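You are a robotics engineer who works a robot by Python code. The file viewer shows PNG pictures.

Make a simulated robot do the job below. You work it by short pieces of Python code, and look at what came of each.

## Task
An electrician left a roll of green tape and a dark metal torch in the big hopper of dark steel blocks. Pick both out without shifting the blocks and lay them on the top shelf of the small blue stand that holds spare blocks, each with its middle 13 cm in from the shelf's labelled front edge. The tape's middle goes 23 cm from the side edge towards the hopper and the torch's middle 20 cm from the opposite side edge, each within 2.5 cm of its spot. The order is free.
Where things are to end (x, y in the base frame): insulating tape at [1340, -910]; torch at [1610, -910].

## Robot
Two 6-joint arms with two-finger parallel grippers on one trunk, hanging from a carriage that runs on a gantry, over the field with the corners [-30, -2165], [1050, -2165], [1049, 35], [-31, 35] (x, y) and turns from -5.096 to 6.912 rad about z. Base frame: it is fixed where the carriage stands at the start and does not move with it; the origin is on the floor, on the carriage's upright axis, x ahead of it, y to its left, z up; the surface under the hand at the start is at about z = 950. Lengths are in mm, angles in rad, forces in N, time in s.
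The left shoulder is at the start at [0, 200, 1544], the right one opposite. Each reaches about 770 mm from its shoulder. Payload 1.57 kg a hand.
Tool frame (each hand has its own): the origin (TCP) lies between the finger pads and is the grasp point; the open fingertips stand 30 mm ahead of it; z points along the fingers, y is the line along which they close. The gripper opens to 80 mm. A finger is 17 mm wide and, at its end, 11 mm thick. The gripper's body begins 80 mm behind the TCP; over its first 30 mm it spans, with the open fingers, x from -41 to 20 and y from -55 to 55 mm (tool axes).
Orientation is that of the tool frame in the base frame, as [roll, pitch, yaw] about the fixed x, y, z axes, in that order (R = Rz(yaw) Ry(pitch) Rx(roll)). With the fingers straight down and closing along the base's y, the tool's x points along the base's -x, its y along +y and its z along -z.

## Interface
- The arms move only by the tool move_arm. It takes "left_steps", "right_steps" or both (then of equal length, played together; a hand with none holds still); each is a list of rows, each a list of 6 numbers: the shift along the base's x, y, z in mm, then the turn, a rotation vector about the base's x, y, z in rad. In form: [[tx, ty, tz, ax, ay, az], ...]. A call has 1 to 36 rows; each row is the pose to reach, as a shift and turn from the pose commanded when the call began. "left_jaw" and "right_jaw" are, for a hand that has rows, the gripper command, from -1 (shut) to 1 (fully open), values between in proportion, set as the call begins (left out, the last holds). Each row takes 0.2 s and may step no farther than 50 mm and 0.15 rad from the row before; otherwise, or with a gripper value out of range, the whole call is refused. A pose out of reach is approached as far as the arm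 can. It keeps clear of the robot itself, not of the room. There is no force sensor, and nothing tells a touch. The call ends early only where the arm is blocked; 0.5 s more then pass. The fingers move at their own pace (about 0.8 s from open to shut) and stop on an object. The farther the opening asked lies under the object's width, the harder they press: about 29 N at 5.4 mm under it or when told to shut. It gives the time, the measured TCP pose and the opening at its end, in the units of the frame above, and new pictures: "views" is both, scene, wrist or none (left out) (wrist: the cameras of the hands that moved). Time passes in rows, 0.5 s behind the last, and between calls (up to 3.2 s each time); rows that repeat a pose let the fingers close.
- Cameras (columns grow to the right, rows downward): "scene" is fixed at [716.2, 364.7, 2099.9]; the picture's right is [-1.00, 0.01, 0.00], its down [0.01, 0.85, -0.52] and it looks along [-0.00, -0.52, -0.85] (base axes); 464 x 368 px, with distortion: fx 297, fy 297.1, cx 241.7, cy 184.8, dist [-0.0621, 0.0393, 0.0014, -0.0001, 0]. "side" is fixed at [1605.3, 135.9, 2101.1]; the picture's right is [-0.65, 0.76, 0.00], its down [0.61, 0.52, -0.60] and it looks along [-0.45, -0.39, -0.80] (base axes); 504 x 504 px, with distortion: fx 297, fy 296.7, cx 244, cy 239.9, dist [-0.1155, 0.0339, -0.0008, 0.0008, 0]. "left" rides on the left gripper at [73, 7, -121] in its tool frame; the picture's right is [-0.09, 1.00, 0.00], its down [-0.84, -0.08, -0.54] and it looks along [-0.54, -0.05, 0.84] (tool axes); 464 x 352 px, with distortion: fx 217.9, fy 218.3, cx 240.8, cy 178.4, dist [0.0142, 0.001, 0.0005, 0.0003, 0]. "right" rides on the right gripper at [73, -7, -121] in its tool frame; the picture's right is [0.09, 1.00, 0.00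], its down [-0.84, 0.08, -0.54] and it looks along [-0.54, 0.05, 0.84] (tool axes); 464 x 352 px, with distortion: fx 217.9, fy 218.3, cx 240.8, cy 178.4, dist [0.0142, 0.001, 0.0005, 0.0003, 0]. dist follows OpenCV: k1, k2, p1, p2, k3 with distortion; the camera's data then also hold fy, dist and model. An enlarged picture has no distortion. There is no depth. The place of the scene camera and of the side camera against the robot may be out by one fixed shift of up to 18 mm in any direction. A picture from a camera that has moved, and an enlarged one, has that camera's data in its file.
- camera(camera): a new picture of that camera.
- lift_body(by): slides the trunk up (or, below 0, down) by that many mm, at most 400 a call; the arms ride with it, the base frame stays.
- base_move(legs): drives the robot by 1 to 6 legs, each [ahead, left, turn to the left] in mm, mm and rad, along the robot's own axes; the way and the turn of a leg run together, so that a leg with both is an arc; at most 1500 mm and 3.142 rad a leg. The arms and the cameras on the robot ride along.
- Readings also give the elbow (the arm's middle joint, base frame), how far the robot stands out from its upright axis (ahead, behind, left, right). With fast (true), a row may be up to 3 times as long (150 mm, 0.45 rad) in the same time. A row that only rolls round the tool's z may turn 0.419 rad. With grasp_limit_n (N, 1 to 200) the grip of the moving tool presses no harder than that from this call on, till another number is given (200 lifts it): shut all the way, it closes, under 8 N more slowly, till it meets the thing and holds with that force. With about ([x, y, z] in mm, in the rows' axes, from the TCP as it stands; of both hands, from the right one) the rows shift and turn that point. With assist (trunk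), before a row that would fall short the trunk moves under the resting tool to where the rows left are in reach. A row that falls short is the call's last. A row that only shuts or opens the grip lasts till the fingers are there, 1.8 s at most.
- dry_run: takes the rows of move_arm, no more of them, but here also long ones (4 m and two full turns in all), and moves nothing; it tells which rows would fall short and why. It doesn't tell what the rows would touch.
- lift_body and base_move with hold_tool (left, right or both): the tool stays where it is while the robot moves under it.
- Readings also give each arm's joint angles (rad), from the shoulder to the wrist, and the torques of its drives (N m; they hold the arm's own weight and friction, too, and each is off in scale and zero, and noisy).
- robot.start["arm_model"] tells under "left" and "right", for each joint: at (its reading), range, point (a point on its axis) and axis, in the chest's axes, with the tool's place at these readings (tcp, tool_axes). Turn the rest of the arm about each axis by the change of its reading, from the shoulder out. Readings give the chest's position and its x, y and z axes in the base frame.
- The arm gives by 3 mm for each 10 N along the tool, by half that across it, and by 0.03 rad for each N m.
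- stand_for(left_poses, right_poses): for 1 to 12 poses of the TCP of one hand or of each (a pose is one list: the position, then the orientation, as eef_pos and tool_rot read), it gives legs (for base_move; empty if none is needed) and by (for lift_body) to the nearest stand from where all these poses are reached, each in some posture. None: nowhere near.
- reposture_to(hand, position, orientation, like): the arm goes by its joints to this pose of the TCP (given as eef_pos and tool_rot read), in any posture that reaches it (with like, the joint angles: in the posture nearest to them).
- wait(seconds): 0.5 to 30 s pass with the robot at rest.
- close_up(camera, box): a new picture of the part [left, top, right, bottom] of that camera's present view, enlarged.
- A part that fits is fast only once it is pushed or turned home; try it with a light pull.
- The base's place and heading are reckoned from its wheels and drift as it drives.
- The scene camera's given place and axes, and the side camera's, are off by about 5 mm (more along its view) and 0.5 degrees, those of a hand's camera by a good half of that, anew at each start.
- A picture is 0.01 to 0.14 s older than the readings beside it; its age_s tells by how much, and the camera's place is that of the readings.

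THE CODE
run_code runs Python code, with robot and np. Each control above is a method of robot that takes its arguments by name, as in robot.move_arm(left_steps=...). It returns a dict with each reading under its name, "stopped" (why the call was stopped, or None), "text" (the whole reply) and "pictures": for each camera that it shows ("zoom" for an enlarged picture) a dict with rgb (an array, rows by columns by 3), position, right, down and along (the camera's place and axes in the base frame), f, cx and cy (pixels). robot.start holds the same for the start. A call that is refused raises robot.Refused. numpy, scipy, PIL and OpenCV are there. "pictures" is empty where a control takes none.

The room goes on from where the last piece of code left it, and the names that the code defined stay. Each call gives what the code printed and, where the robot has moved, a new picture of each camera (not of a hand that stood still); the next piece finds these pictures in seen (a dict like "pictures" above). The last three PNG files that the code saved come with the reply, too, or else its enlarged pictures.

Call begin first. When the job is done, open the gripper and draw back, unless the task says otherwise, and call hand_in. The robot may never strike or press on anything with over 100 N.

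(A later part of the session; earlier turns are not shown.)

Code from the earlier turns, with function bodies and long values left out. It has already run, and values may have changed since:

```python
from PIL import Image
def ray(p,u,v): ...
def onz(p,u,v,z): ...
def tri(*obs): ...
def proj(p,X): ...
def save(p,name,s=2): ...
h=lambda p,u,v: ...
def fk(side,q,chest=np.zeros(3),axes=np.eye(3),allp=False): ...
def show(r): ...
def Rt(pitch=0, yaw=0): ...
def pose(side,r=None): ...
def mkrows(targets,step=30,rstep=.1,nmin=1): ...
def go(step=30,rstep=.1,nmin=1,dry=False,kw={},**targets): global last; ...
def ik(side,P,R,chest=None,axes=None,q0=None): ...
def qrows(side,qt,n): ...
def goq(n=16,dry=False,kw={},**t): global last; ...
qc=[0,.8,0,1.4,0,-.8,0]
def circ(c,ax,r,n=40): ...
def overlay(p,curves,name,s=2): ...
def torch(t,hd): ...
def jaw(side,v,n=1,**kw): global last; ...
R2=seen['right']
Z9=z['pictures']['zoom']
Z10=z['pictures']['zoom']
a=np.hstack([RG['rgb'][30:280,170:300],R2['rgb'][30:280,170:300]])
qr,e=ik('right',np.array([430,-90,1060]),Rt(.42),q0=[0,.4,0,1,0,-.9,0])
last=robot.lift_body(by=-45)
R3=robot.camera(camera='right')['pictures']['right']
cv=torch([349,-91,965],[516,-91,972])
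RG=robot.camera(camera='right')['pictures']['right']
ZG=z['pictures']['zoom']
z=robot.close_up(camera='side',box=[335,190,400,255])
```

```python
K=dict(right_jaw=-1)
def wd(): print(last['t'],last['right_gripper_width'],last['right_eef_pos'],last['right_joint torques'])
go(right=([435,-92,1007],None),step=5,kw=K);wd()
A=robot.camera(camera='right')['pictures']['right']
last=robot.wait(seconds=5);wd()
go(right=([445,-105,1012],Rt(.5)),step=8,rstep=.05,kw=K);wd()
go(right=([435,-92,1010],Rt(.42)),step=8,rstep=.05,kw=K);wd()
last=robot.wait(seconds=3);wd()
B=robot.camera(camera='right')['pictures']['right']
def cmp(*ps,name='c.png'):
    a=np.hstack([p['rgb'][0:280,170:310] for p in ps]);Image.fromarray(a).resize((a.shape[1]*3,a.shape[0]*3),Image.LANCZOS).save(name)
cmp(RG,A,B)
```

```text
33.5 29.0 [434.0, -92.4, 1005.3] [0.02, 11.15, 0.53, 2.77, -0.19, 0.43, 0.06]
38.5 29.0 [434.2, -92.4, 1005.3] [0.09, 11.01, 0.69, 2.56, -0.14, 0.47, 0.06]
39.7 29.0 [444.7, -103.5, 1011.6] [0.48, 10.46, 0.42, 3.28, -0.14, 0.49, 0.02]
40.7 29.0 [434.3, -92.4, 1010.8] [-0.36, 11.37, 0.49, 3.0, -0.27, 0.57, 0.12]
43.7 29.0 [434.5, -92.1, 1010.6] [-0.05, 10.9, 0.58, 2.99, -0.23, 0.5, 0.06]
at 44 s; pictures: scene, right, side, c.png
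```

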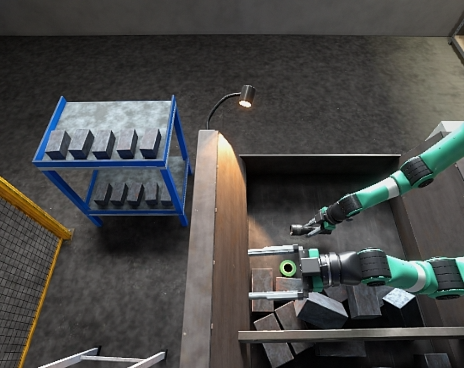

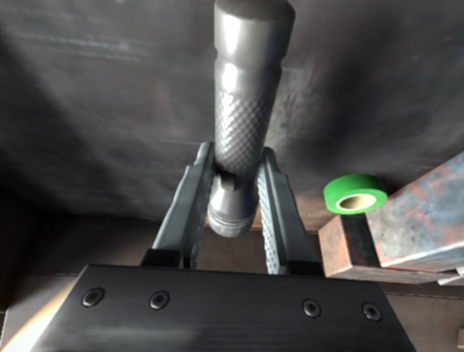

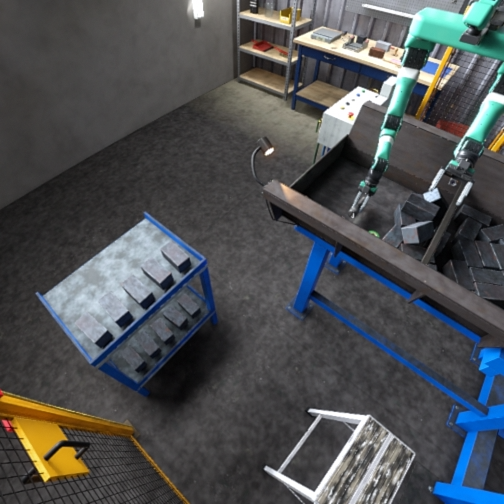

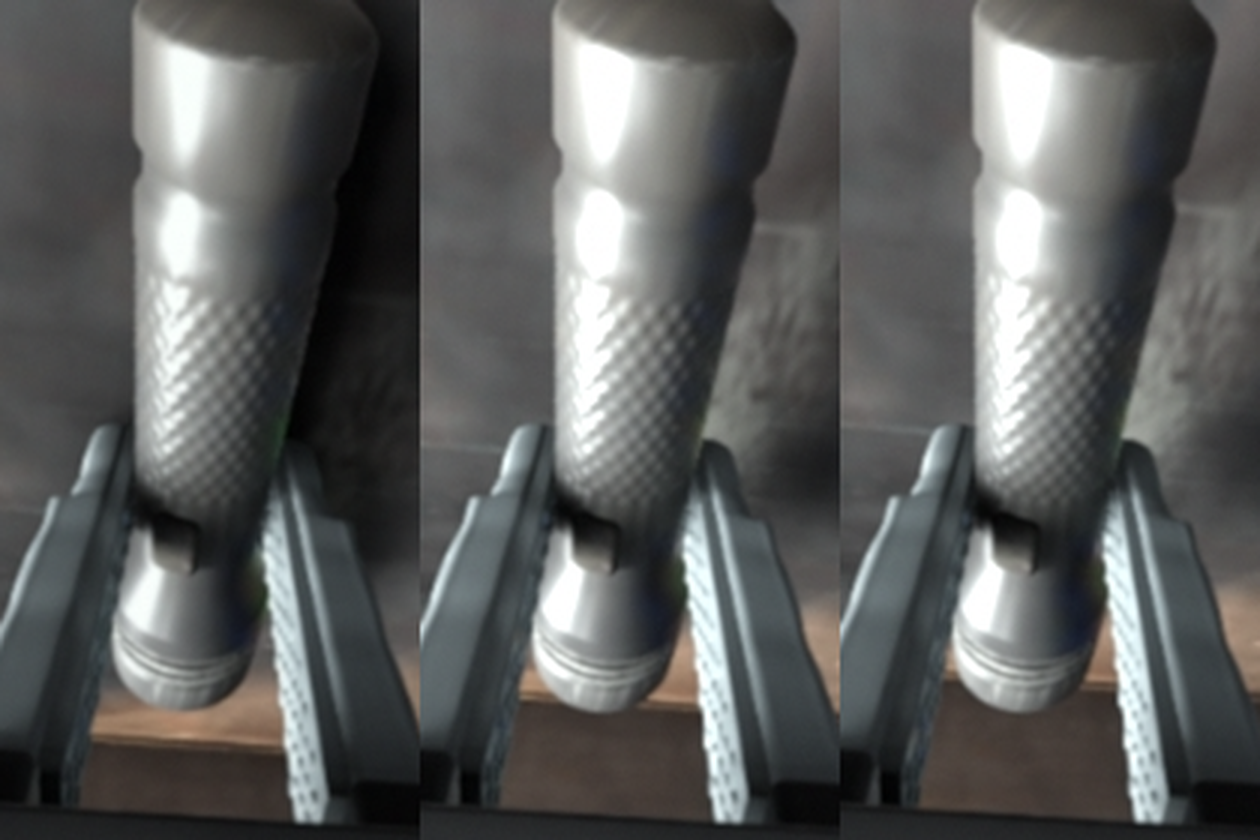

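```python
last=robot.lift_body(by=44);wd()
q0=np.array(last['right_joint angles']);pics=[B]
for f in (.12,.3):
    if last['right_gripper_width']<25: break
    goq(right=q0+(np.array(qc)-q0)*f,n=10,kw=K);wd()
    pics.append(robot.camera(camera='right')['pictures']['right'])
cmp(*pics)
```

```text
44.8 29.0 [434.9, -90.2, 1055.6] [-0.09, 10.5, 0.66, 3.04, -0.15, 0.42, 0.0]
47.4 29.0 [483.0, -91.2, 1098.9] [-0.21, 11.46, 0.67, 3.57, -0.24, 0.66, 0.1]
49.8 29.0 [548.1, -101.3, 1172.2] [0.21, 13.37, 0.78, 3.99, -0.19, 0.96, 0.04]
at 50 s; pictures: scene, right, left, side, c.png
```

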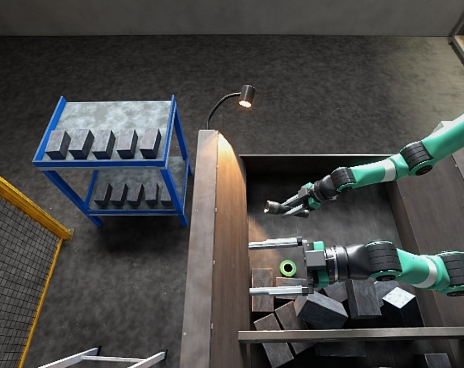

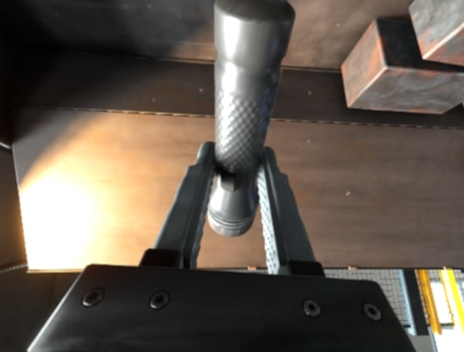

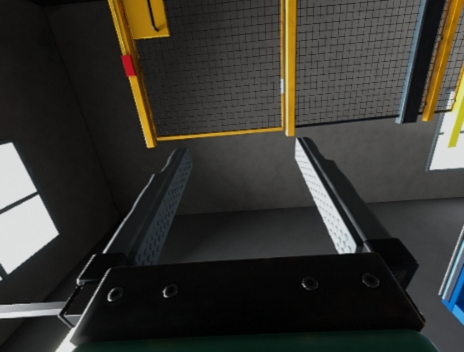

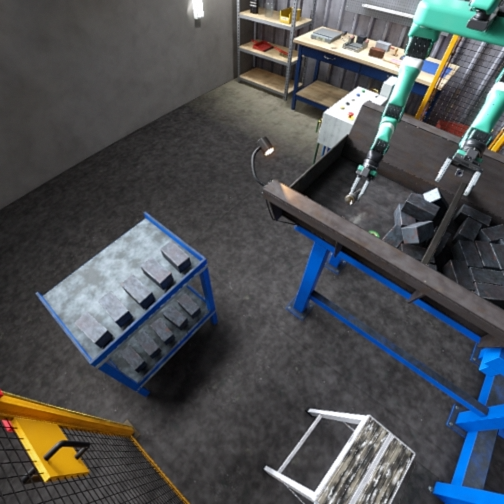

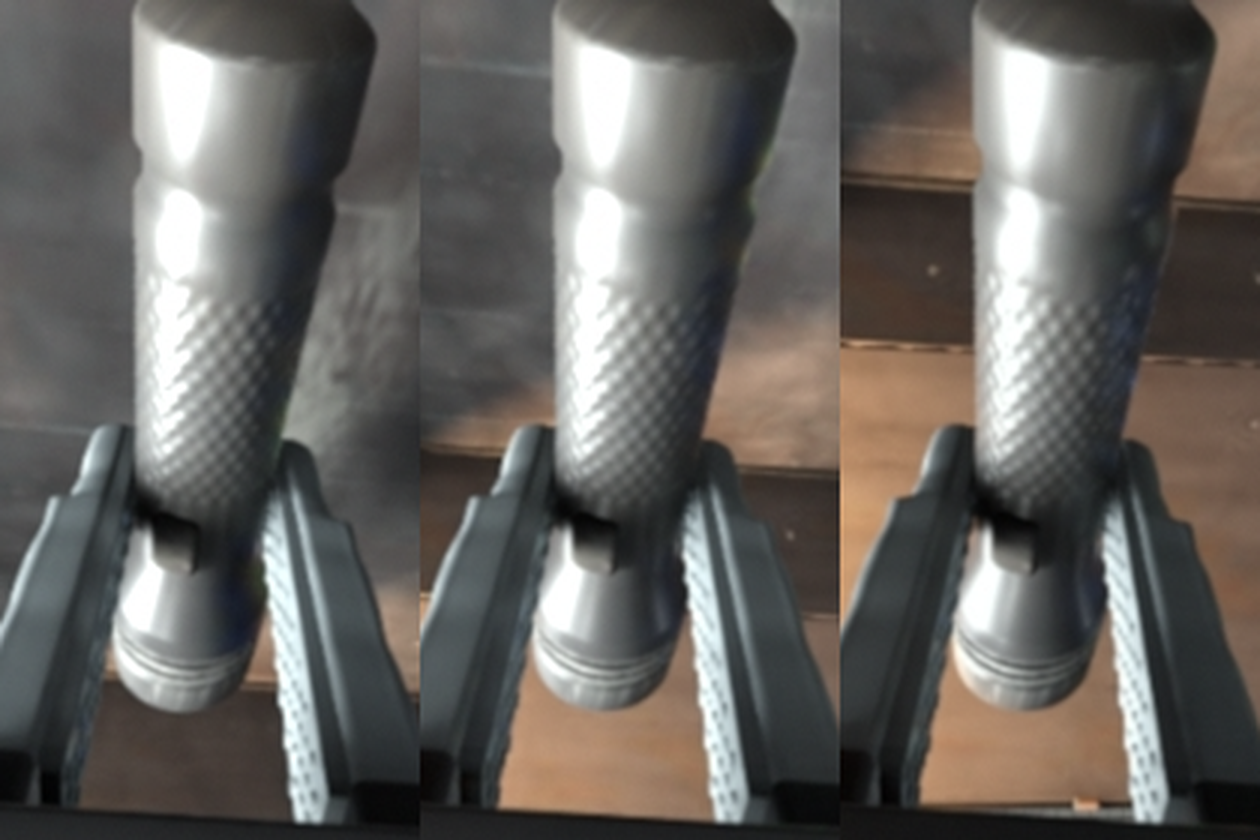

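```python
qc2=[0,.72,0,1.33,0,-.8,0]
goq(right=qc2,n=24,kw=K);wd()
C=robot.camera(camera='right')['pictures']['right'];cmp(B,C)
show(last)
```

```text
55.1 29.0 [662.0, -198.3, 1433.6] [0.41, 14.83, 0.45, 4.38, 0.02, 1.36, 0.05]
stopped None
t 55.1
left_eef_pos [672.4, 200.3, 1516.1]
left_tool_rot [-3.121, 1.4, -3.123]
left_gripper_width 80.1
left_joint angles [0.003, 0.798, 0.0, 1.396, 0.009, -0.794, -0.003]
left_elbow [238.9, 199.5, 1442.9]
right_eef_pos [662.0, -198.3, 1433.6]
right_tool_rot [3.132, 1.249, 3.128]
right_gripper_width 29.0
right_joint angles [-0.003, 0.719, 0.0, 1.33, -0.009, -0.799, 0.012]
right_elbow [224.3, -201.6, 1424.2]
trunk travel left (down, up) [-632.0, 4.0]
robot x, y, heading [2.4, -0.4, 0.003]
chest position [-0.9, 1.2, 1632.3]
at 55 s; pictures: scene, right, side, c.png
```

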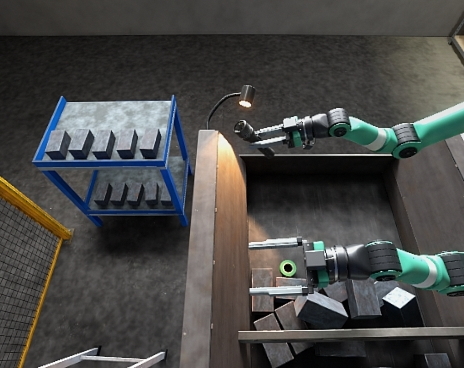

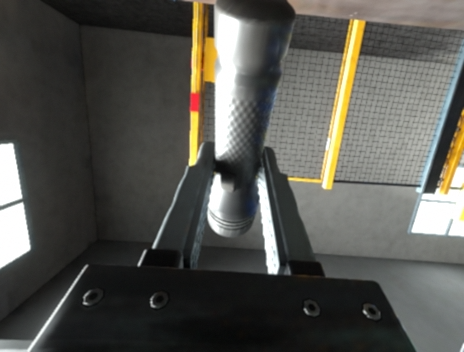

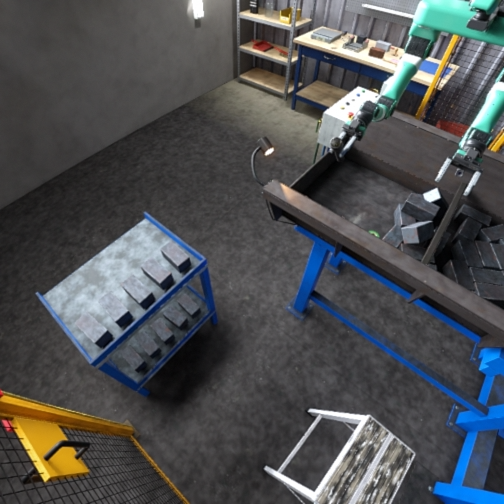

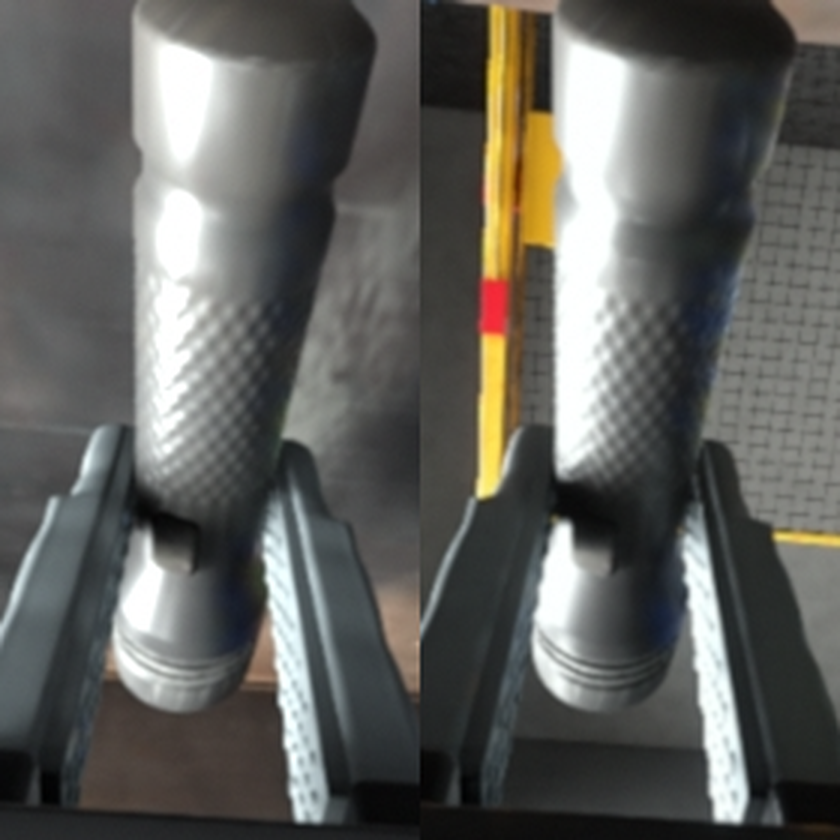

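```python
def drive(x,y,th=None):
    global last
    X,Y,H=last['robot x, y, heading'];th=H if th is None else th
    c,s=np.cos(H),np.sin(H);dx,dy=x-X,y-Y
    last=robot.base_move(legs=[[c*dx+s*dy,-s*dx+c*dy,th-H]])
    print(last['stopped'],last['robot x, y, heading'],last['right_gripper_width'],last['left_gripper_width'])
drive(850,0)
Pa=robot.camera(camera='right')['pictures']['right']
if last['right_gripper_width']>25 and not last['stopped']: drive(950,-700)
show(last)
```

```text
None [859.1, -7.5, -0.009] 29.0 80.1
None [947.9, -719.9, -0.008] 29.0 80.1
stopped None
t 63.5
left_eef_pos [1622.4, -525.7, 1516.7]
left_tool_rot [-3.121, 1.401, -3.136]
left_gripper_width 80.1
left_joint angles [0.003, 0.798, 0.0, 1.396, 0.009, -0.794, -0.003]
left_elbow [1189.4, -521.6, 1444.1]
right_eef_pos [1607.0, -923.7, 1432.6]
right_tool_rot [3.132, 1.251, 3.115]
right_gripper_width 29.0
right_joint angles [-0.005, 0.717, 0.0, 1.33, -0.009, -0.799, 0.012]
right_elbow [1169.9, -919.2, 1423.8]
trunk travel left (down, up) [-631.0, 5.0]
robot x, y, heading [947.9, -719.9, -0.008]
chest position [946.6, -719.4, 1631.9]
at 63 s; pictures: scene, right, left, side
```

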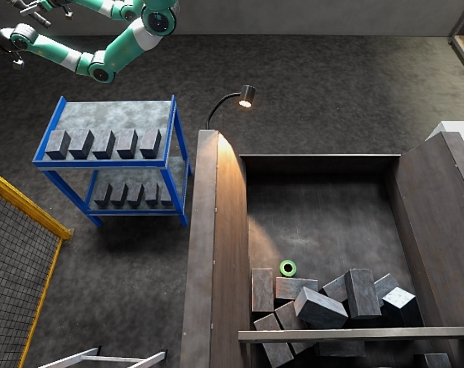

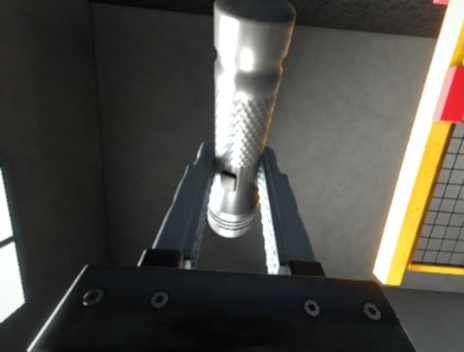

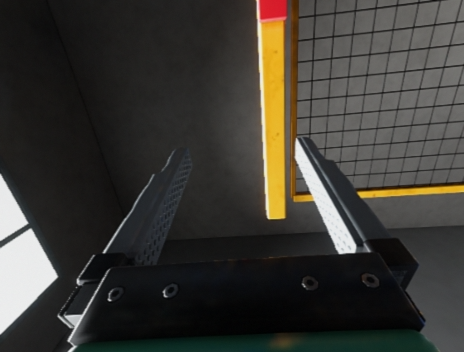

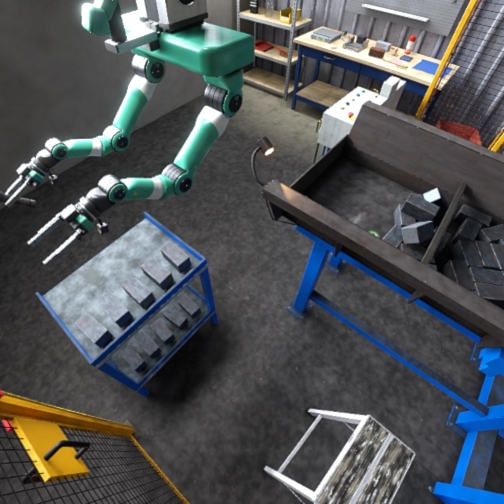

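```python
goq(right=[0.35,.36,0,.96,0,-.9,0],n=32,kw=K);wd()
Q1=robot.camera(camera='right')['pictures']['right']
drive(1035,-830,.75)
Q2=robot.camera(camera='right')['pictures']['right']
show(last)
save(Q1,'a.png');save(Q2,'b.png')
print(ik('right',np.array([1612,-910,1060]),Rt(.42)))
```

```text
70.5 29.0 [1367.1, -1078.5, 1065.3] [0.58, 10.34, 0.49, 3.1, 0.04, 0.44, 0.04]
None [1048.8, -790.5, 0.752] 29.0 80.1
stopped None
t 73.0
left_eef_pos [1398.7, -181.2, 1515.8]
left_tool_rot [-3.121, 1.399, -2.372]
left_gripper_width 80.1
left_joint angles [0.003, 0.798, 0.0, 1.396, 0.01, -0.794, -0.005]
left_elbow [1084.8, -479.6, 1442.8]
right_eef_pos [1596.1, -757.5, 1065.7]
right_tool_rot [3.138, 0.42, -2.738]
right_gripper_width 29.0
right_joint angles [0.351, 0.36, 0.0, 0.967, 0.002, -0.904, -0.002]
right_elbow [1309.4, -879.8, 1361.3]
trunk travel left (down, up) [-631.0, 5.0]
robot x, y, heading [1048.8, -790.5, 0.752]
chest position [1046.4, -787.6, 1630.4]
(array([ 0.686,  0.279,  0.   ,  1.077, -0.034, -0.937,  0.083]), 0.0)
at 73 s; pictures: scene, right, left, side, a.png, b.png
```

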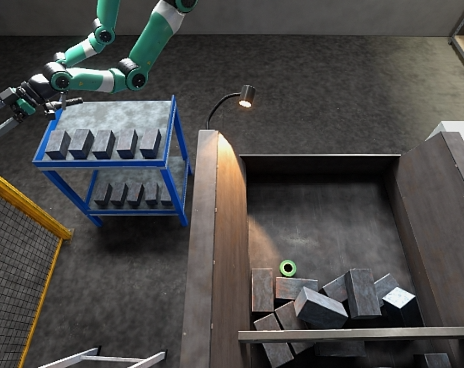

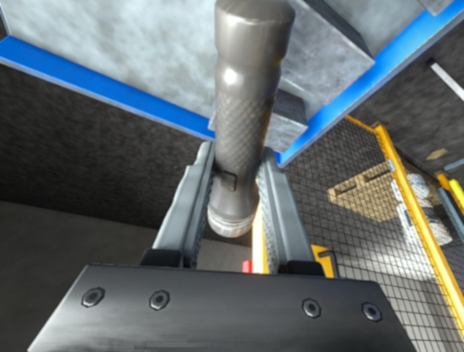

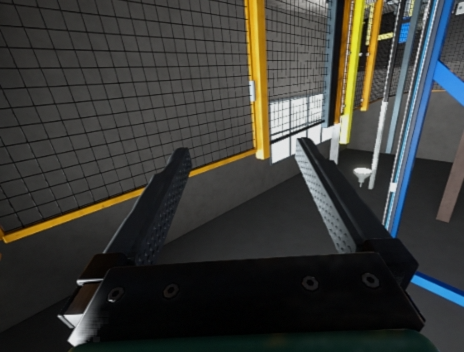

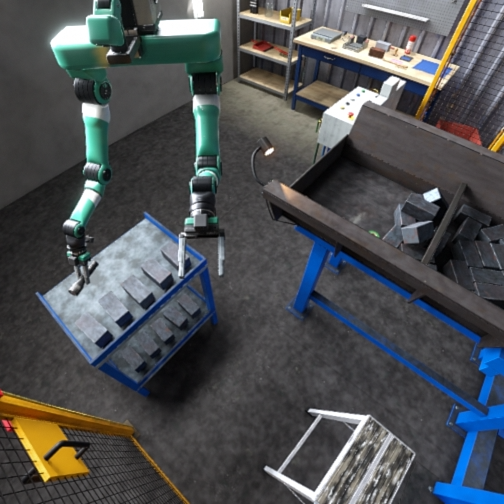

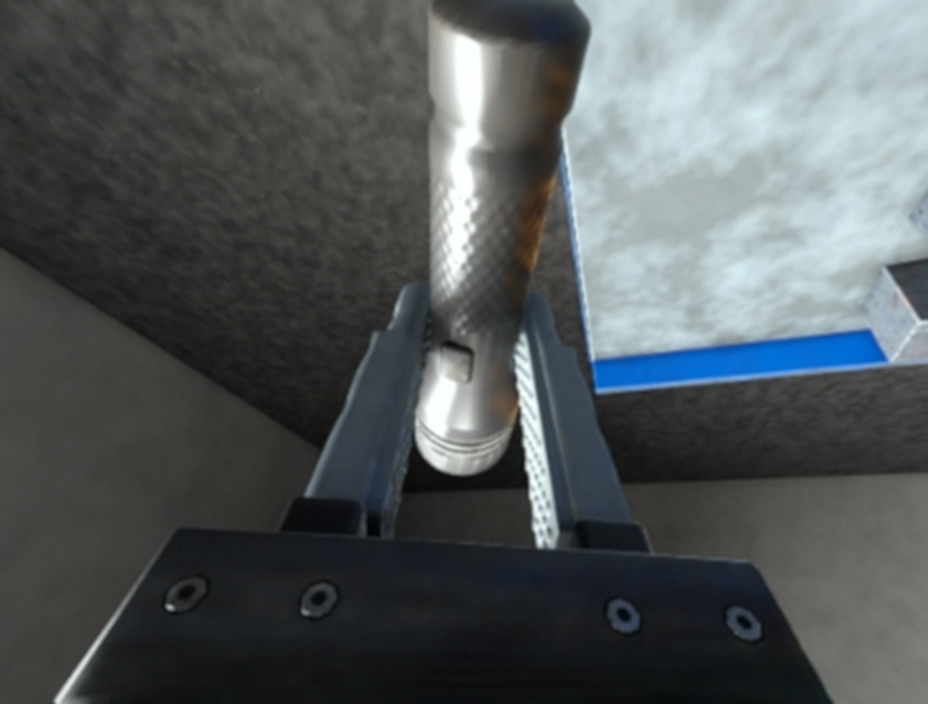

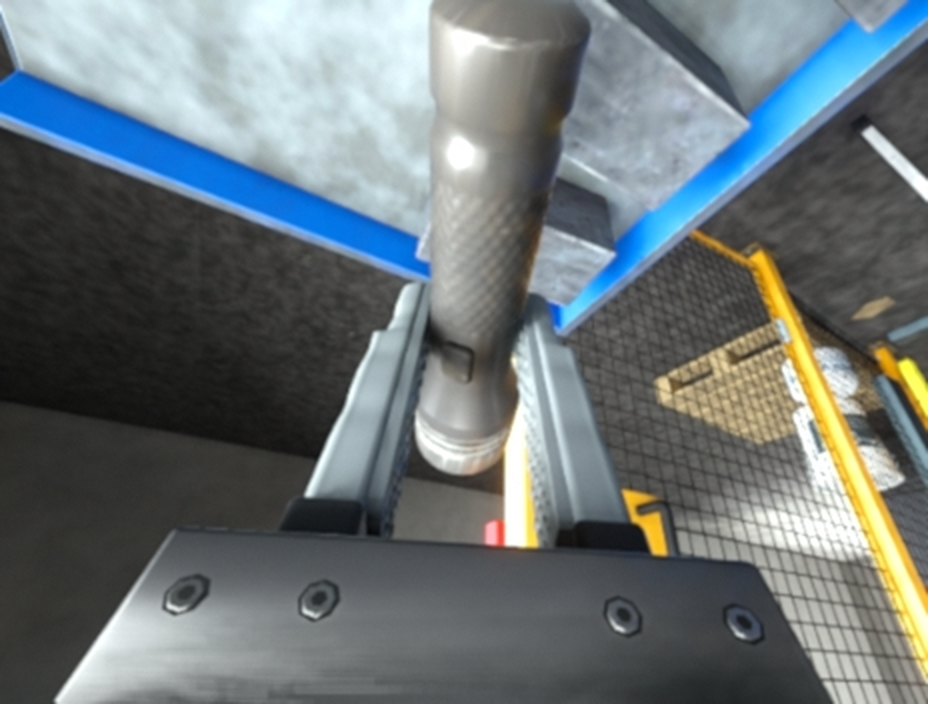

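```python
go(right=([1612,-910,1058],Rt(.42)),step=15,kw=K);wd()
Q3=robot.camera(camera='right')['pictures']['right']
last=robot.lift_body(by=-110);wd()
Q4=robot.camera(camera='right')['pictures']['right']
show(last)
save(Q3,'a.png');save(Q4,'b.png')
print(tri(h(Q1,595,361),h(Q2,20,70)))
```

```text
75.7 29.0 [1612.4, -908.6, 1058.1] [-0.5, 10.11, 0.56, 3.38, -0.13, 0.51, 0.08]
77.6 29.0 [1610.4, -908.5, 946.9] [-0.01, 10.45, 0.75, 2.77, -0.06, 0.62, 0.09]
stopped None
t 77.6
left_eef_pos [1399.0, -181.7, 1406.5]
left_tool_rot [-3.122, 1.4, -2.371]
left_gripper_width 80.1
left_joint angles [0.003, 0.798, 0.0, 1.396, 0.009, -0.794, -0.005]
left_elbow [1084.5, -477.4, 1336.8]
right_eef_pos [1610.4, -908.5, 946.9]
right_tool_rot [-3.14, 0.417, -3.141]
right_gripper_width 29.0
right_joint angles [0.679, 0.286, 0.0, 1.051, -0.038, -0.92, 0.091]
right_elbow [1300.9, -924.1, 1243.1]
trunk travel left (down, up) [-521.0, 115.0]
robot x, y, heading [1048.9, -790.5, 0.752]
chest position [1046.7, -787.7, 1522.1]
(array([ 1793.341, -1042.545,   807.534]), array([0.473, 0.473]))
at 78 s; pictures: scene, right, left, side, a.png, b.png
```

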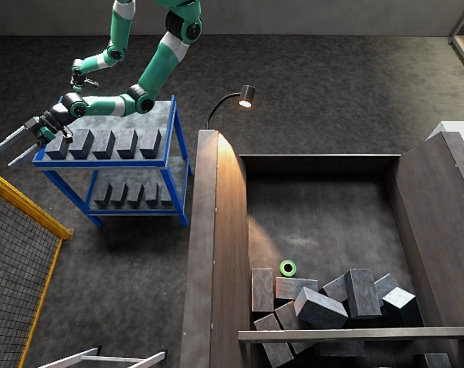

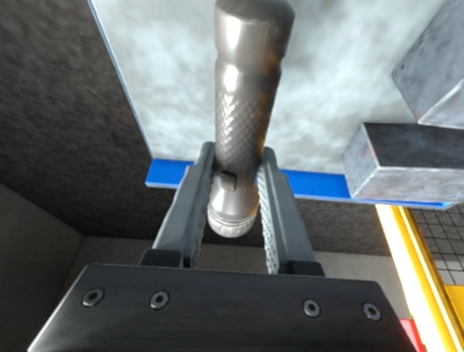

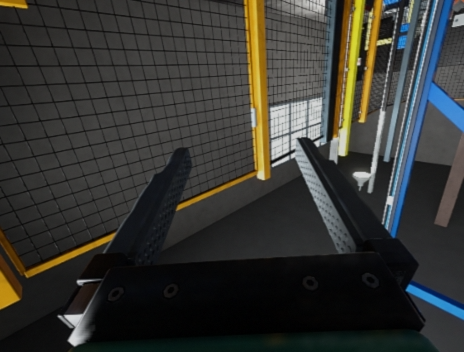

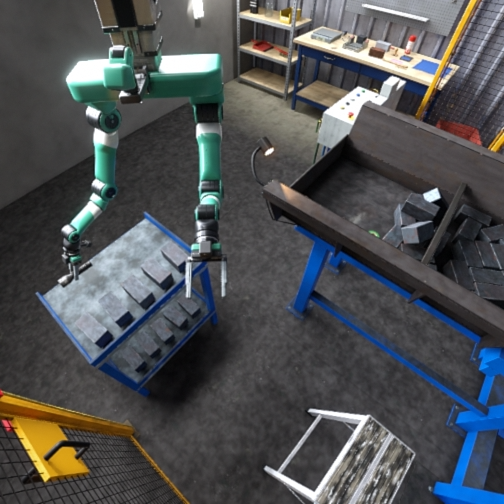

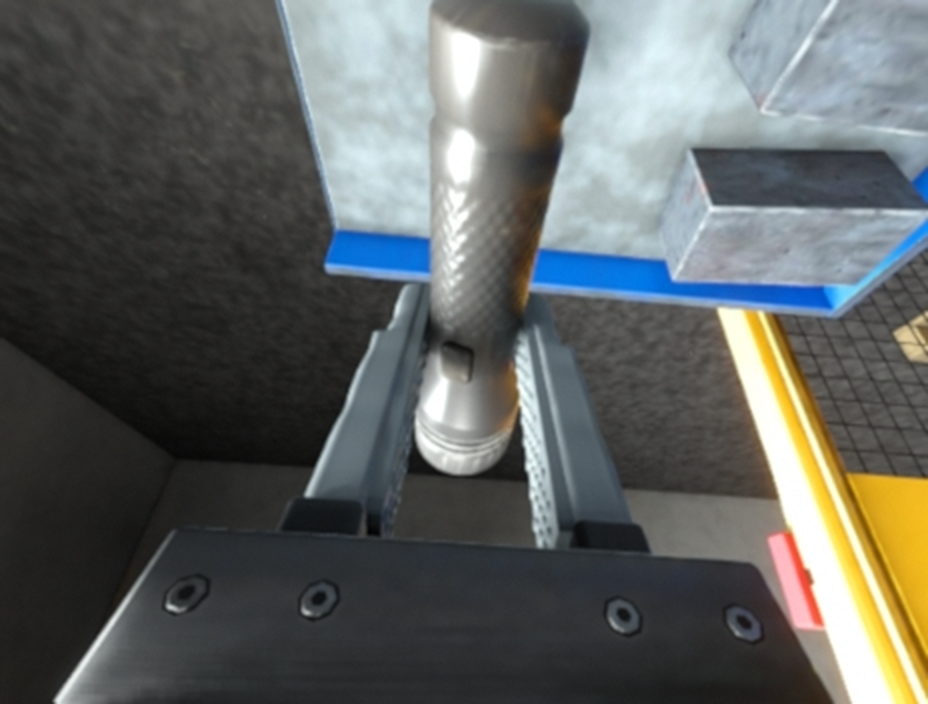

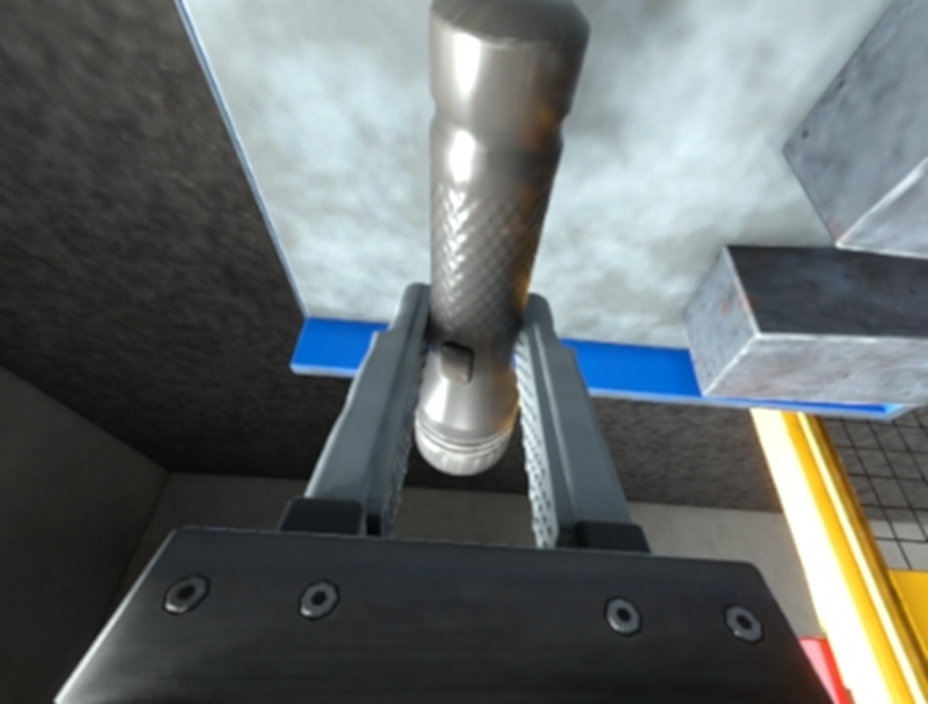

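```python
print('corner 2,3,4',tri(h(Q2,20,70),h(Q3,336,230),h(Q4,306,318)))
print('corner all',tri(h(Q1,595,361),h(Q2,20,70),h(Q3,336,230),h(Q4,306,318)))
print('corner 3,4',tri(h(Q3,336,230),h(Q4,306,318)))
print('rail top',tri(h(Q3,325,269),h(Q4,291,369)),tri(h(Q1,597,392),h(Q3,325,269),h(Q4,291,369)))
print('blk bottom',tri(h(Q3,690,149),h(Q4,724,246)),tri(h(Q1,884,266),h(Q3,690,149),h(Q4,724,246)))
print('blk top',tri(h(Q3,711,208),h(Q4,758,335)),tri(h(Q1,917,321),h(Q3,711,208),h(Q4,758,335)))
print('blk2 bottom',tri(h(Q3,729,54),h(Q4,783,151)))
for z in (800,805,810,815):
    print(z,onz(*h(Q4,306,318),z),onz(*h(Q4,182,0),z),onz(*h(Q3,336,230),z),onz(*h(Q3,282,0),z))
```

```text
corner 2,3,4 (array([ 1798.414, -1047.049,   802.205]), array([1.105, 0.191, 1.183]))
corner all (array([ 1792.629, -1043.621,   808.019]), array([0.933, 1.605, 0.976, 1.657]))
corner 3,4 (array([ 1795.638, -1046.188,   805.206]), array([0.501, 0.501]))
rail top (array([ 1801.353, -1047.175,   852.215]), array([0.525, 0.525])) (array([ 1797.856, -1045.495,   854.846]), array([0.334, 0.642, 0.851]))
blk bottom (array([1683.263, -745.6  ,  800.832]), array([0.476, 0.476])) (array([1682.371, -746.171,  802.184]), array([0.444, 0.303, 0.717]))
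blk top (array([1680.946, -748.285,  876.279]), array([0.054, 0.054])) (array([1682.661, -746.974,  874.068]), array([0.805, 0.224, 0.772]))
blk2 bottom (array([1616.097, -752.864,  803.153]), array([0.036, 0.036]))
800 [ 1802.425 -1049.707   800.   ] [ 1581.047 -1046.825   800.   ] [ 1800.549 -1047.778   800.   ] [ 1616.015 -1045.22    800.   ]
805 [ 1795.707 -1046.765   805.   ] [ 1579.161 -1043.946   805.   ] [ 1796.031 -1045.812   805.   ] [ 1614.227 -1043.292   805.   ]
810 [ 1788.989 -1043.823   810.   ] [ 1577.274 -1041.066   810.   ] [ 1791.512 -1043.847   810.   ] [ 1612.438 -1041.364   810.   ]
815 [ 1782.27  -1040.881   815.   ] [ 1575.387 -1038.187   815.   ] [ 1786.994 -1041.881   815.   ] [ 1610.649 -1039.436   815.   ]
at 78 s; pictures: none, as the robot has not moved
```

```python
last=robot.lift_body(by=-68);wd()
go(right=([1611,-914,855],Rt(.40)),step=8,kw=K);wd()
Q5=robot.camera(camera='right')['pictures']['right'];save(Q5,'a.png')
show(last)
```

```text
79.1 29.0 [1611.3, -908.9, 880.8] [0.1, 10.44, 0.65, 2.83, -0.06, 0.63, 0.08]
80.6 29.0 [1611.5, -912.8, 854.4] [-0.01, 10.99, 0.53, 2.58, -0.03, 0.61, 0.03]
stopped None
t 80.6
left_eef_pos [1398.3, -181.3, 1338.8]
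left_tool_rot [-3.122, 1.4, -2.371]
left_gripper_width 80.1
left_joint angles [0.003, 0.799, 0.0, 1.393, 0.01, -0.792, -0.005]
left_elbow [1082.1, -475.7, 1267.8]
right_eef_pos [1611.5, -912.8, 854.4]
right_tool_rot [3.141, 0.407, -3.139]
right_gripper_width 29.0
right_joint angles [0.695, 0.353, 0.0, 0.826, -0.033, -0.77, 0.077]
right_elbow [1319.5, -926.2, 1181.1]
trunk travel left (down, up) [-453.0, 183.0]
robot x, y, heading [1048.9, -790.5, 0.752]
chest position [1045.4, -787.7, 1453.8]
at 81 s; pictures: scene, right, left, side, a.png
```

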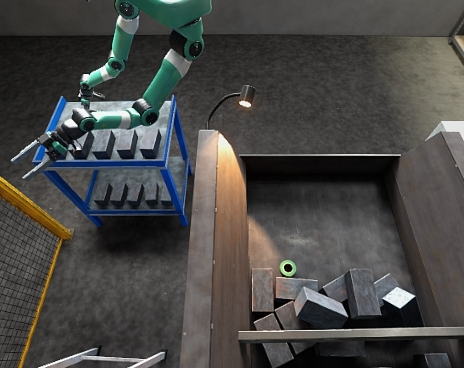

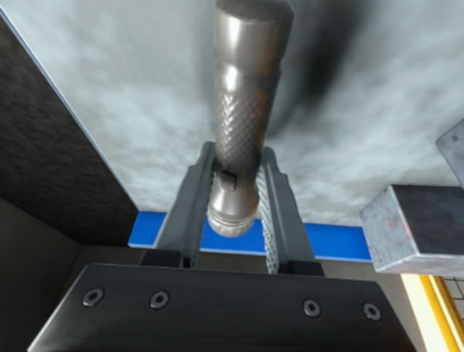

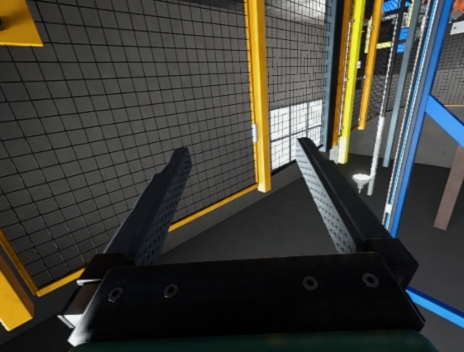

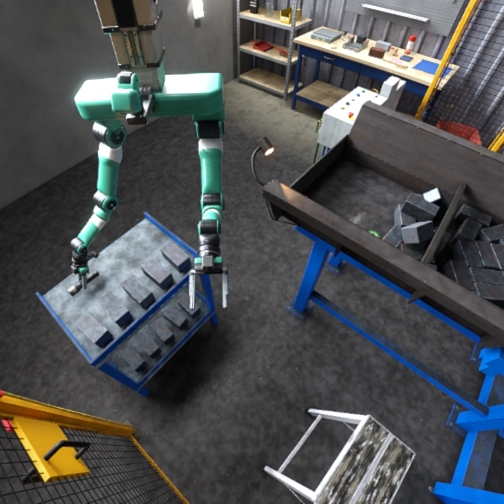

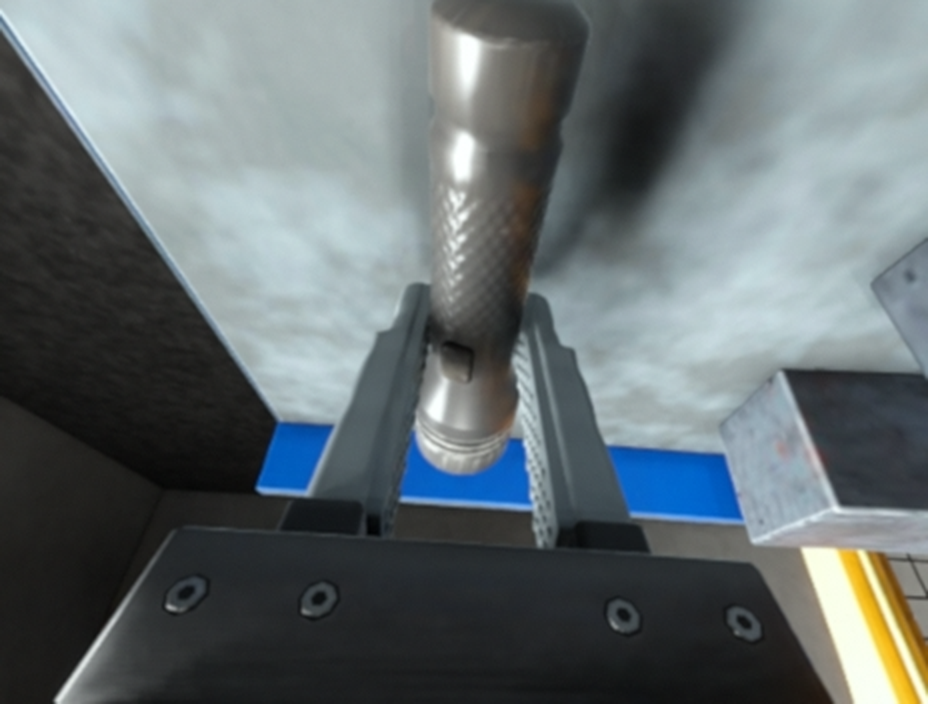

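```python
print('corner',tri(h(Q3,336,230),h(Q4,306,318),h(Q5,279,422)))
print('blk bottom',tri(h(Q3,690,149),h(Q4,724,246),h(Q5,780,370)))
print('blk2 bottom',tri(h(Q3,729,54),h(Q4,783,151),h(Q5,871,285)))
go(right=([1611,-914,840],Rt(.40)),step=4,kw=K);wd()
pics=[robot.camera(camera='right')['pictures']['right']]
def nudge(side,d,n=2,**kw):
    global last
    last=robot.move_arm(**{side+'_steps':[(np.r_[d,0,0,0]*(i+1)/n).tolist() for i in range(n)]},**kw)
    print(last['stopped'],last[side+'_eef_pos'],last[side+'_tool_rot'],last[side+'_gripper_width'],last[side+'_joint torques'])
for i in range(2):
    nudge('right',[0,0,-2.5])
    pics.append(robot.camera(camera='right')['pictures']['right'])
cmp(*pics)
```

```text
corner (array([ 1797.034, -1046.817,   803.85 ]), array([0.538, 0.547, 0.13 ]))
blk bottom (array([1681.689, -747.523,  803.684]), array([0.887, 0.493, 0.794]))
blk2 bottom (array([1615.986, -753.671,  804.19 ]), array([0.436, 0.395, 0.795]))
81.7 29.0 [1611.0, -913.8, 839.6] [0.13, 11.13, 0.74, 2.09, -0.06, 0.59, 0.1]
None [1610.7, -913.8, 837.3] [-3.141, 0.4, 3.135] 29.0 [-0.1, 11.18, 0.57, 2.09, -0.09, 0.6, 0.09]
None [1611.2, -915.5, 834.5] [-3.141, 0.4, 3.135] 29.0 [-0.18, 11.26, 0.62, 2.15, -0.07, 0.58, 0.1]
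at 83 s; pictures: scene, right, side, c.png
```

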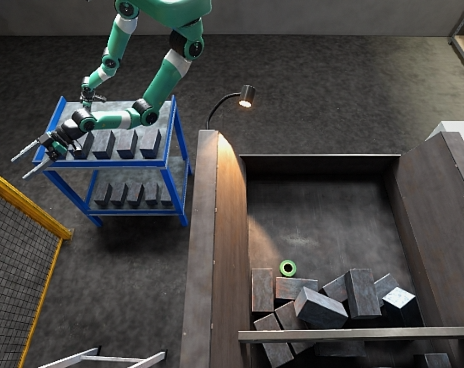

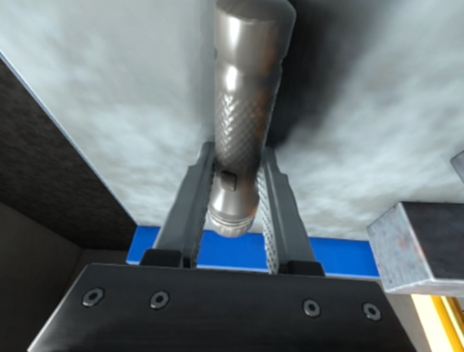

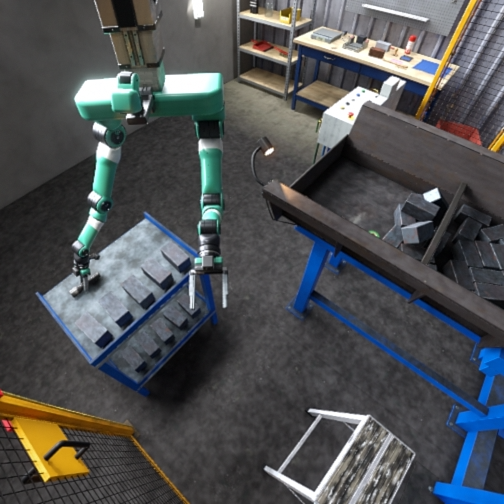

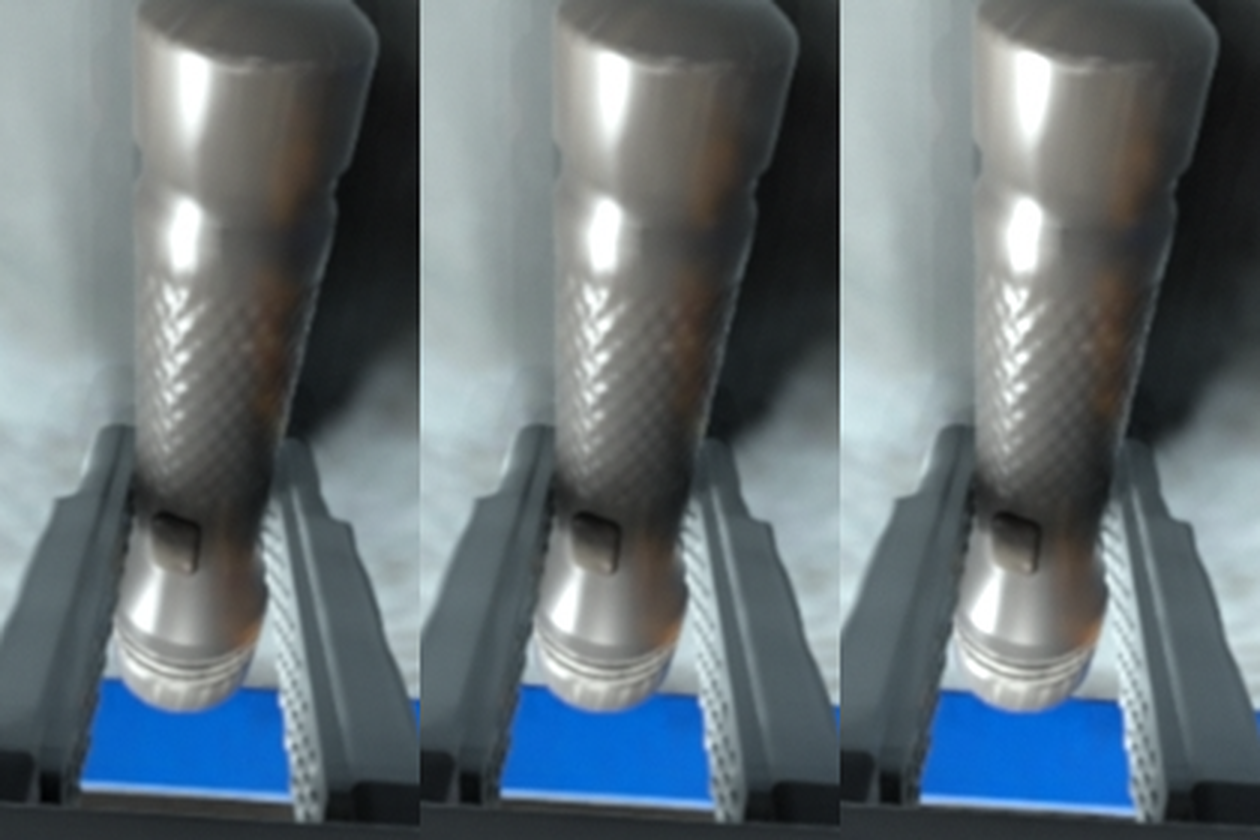

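```python
pics=pics[-1:]
for i in range(4):
    nudge('right',[0,0,-1.5])
    pics.append(robot.camera(camera='right')['pictures']['right'])
    if last['right_joint torques'][5]<0.4: break
cmp(*pics[-3:])
```

```text
None [1611.2, -914.2, 832.6] [-3.141, 0.399, 3.135] 29.0 [-0.01, 11.25, 0.63, 1.97, -0.05, 0.62, 0.09]
None [1611.3, -914.2, 832.6] [-3.141, 0.4, 3.135] 29.0 [-0.18, 11.03, 0.53, 1.78, -0.08, 0.56, 0.06]
None [1611.3, -913.8, 830.9] [-3.141, 0.4, 3.135] 29.0 [0.25, 11.43, 0.51, 2.05, -0.1, 0.59, 0.08]
None [1611.7, -913.5, 831.1] [-3.139, 0.4, 3.135] 29.0 [0.11, 10.01, 0.67, 0.97, 0.07, 0.37, 0.03]
at 85 s; pictures: scene, right, side, c.png
```

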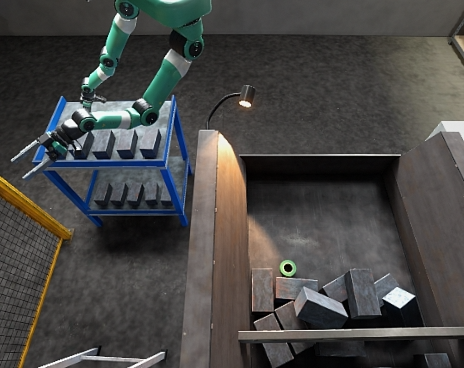

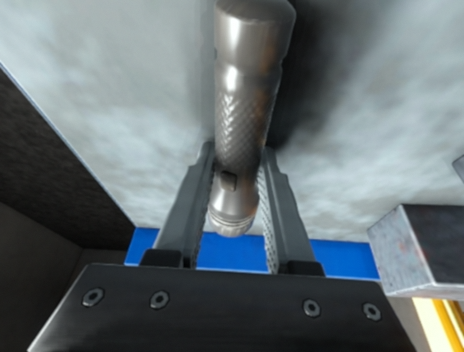

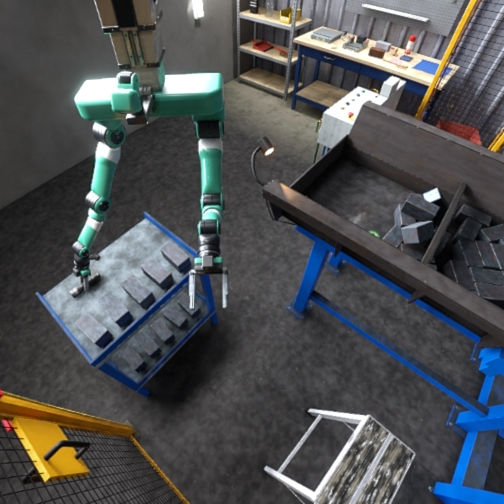

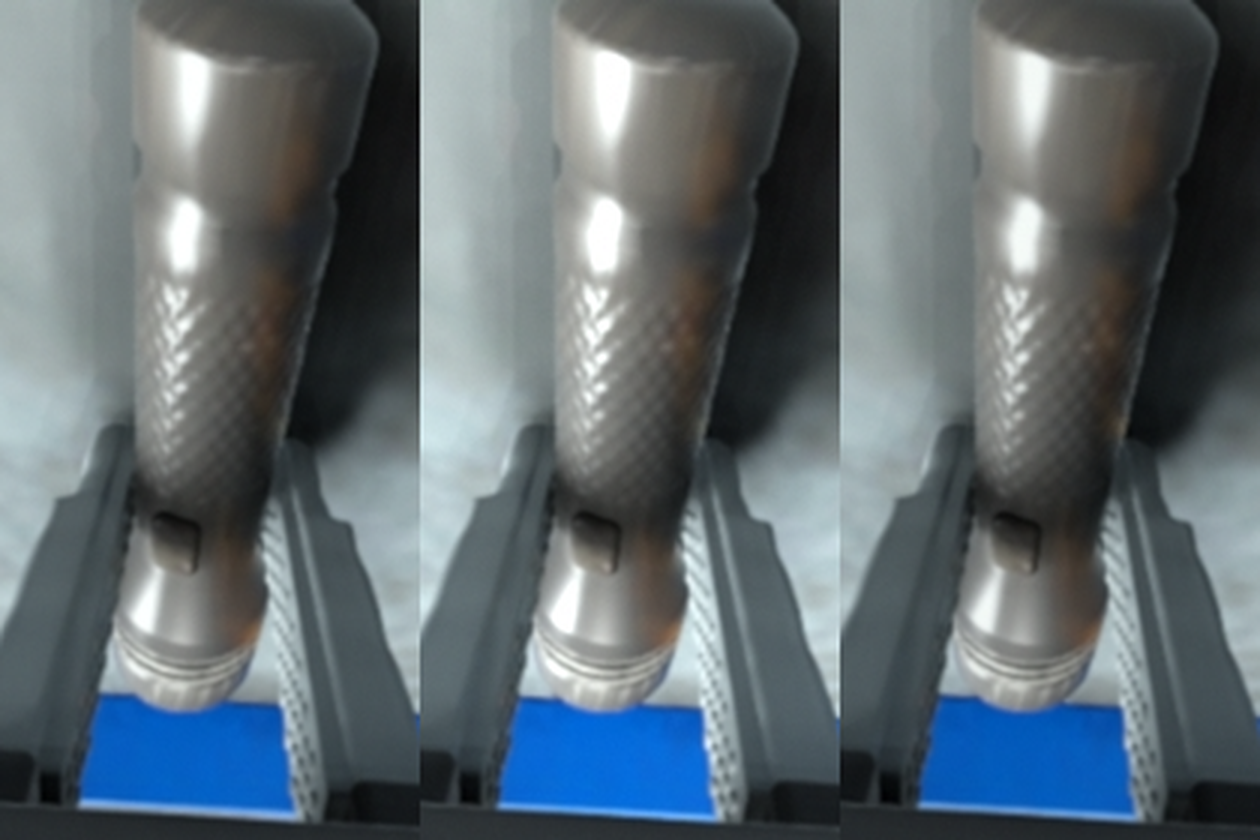

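```python
jaw('right',-0.12,n=5);wd()
pics=[robot.camera(camera='right')['pictures']['right']]
last=robot.wait(seconds=2)
pics.append(robot.camera(camera='right')['pictures']['right'])
jaw('right',0.4,n=5);wd()
last=robot.wait(seconds=2)
pics.append(robot.camera(camera='right')['pictures']['right'])
cmp(*pics)
```

```text
87.0 34.8 [1611.8, -915.4, 830.6] [-1.33, 8.81, 0.64, 0.57, 0.31, 0.49, 0.06]
90.4 54.4 [1611.9, -919.4, 832.4] [-3.28, 8.55, 0.55, 0.48, 0.97, 0.47, 0.13]
at 92 s; pictures: scene, right, side, c.png
```

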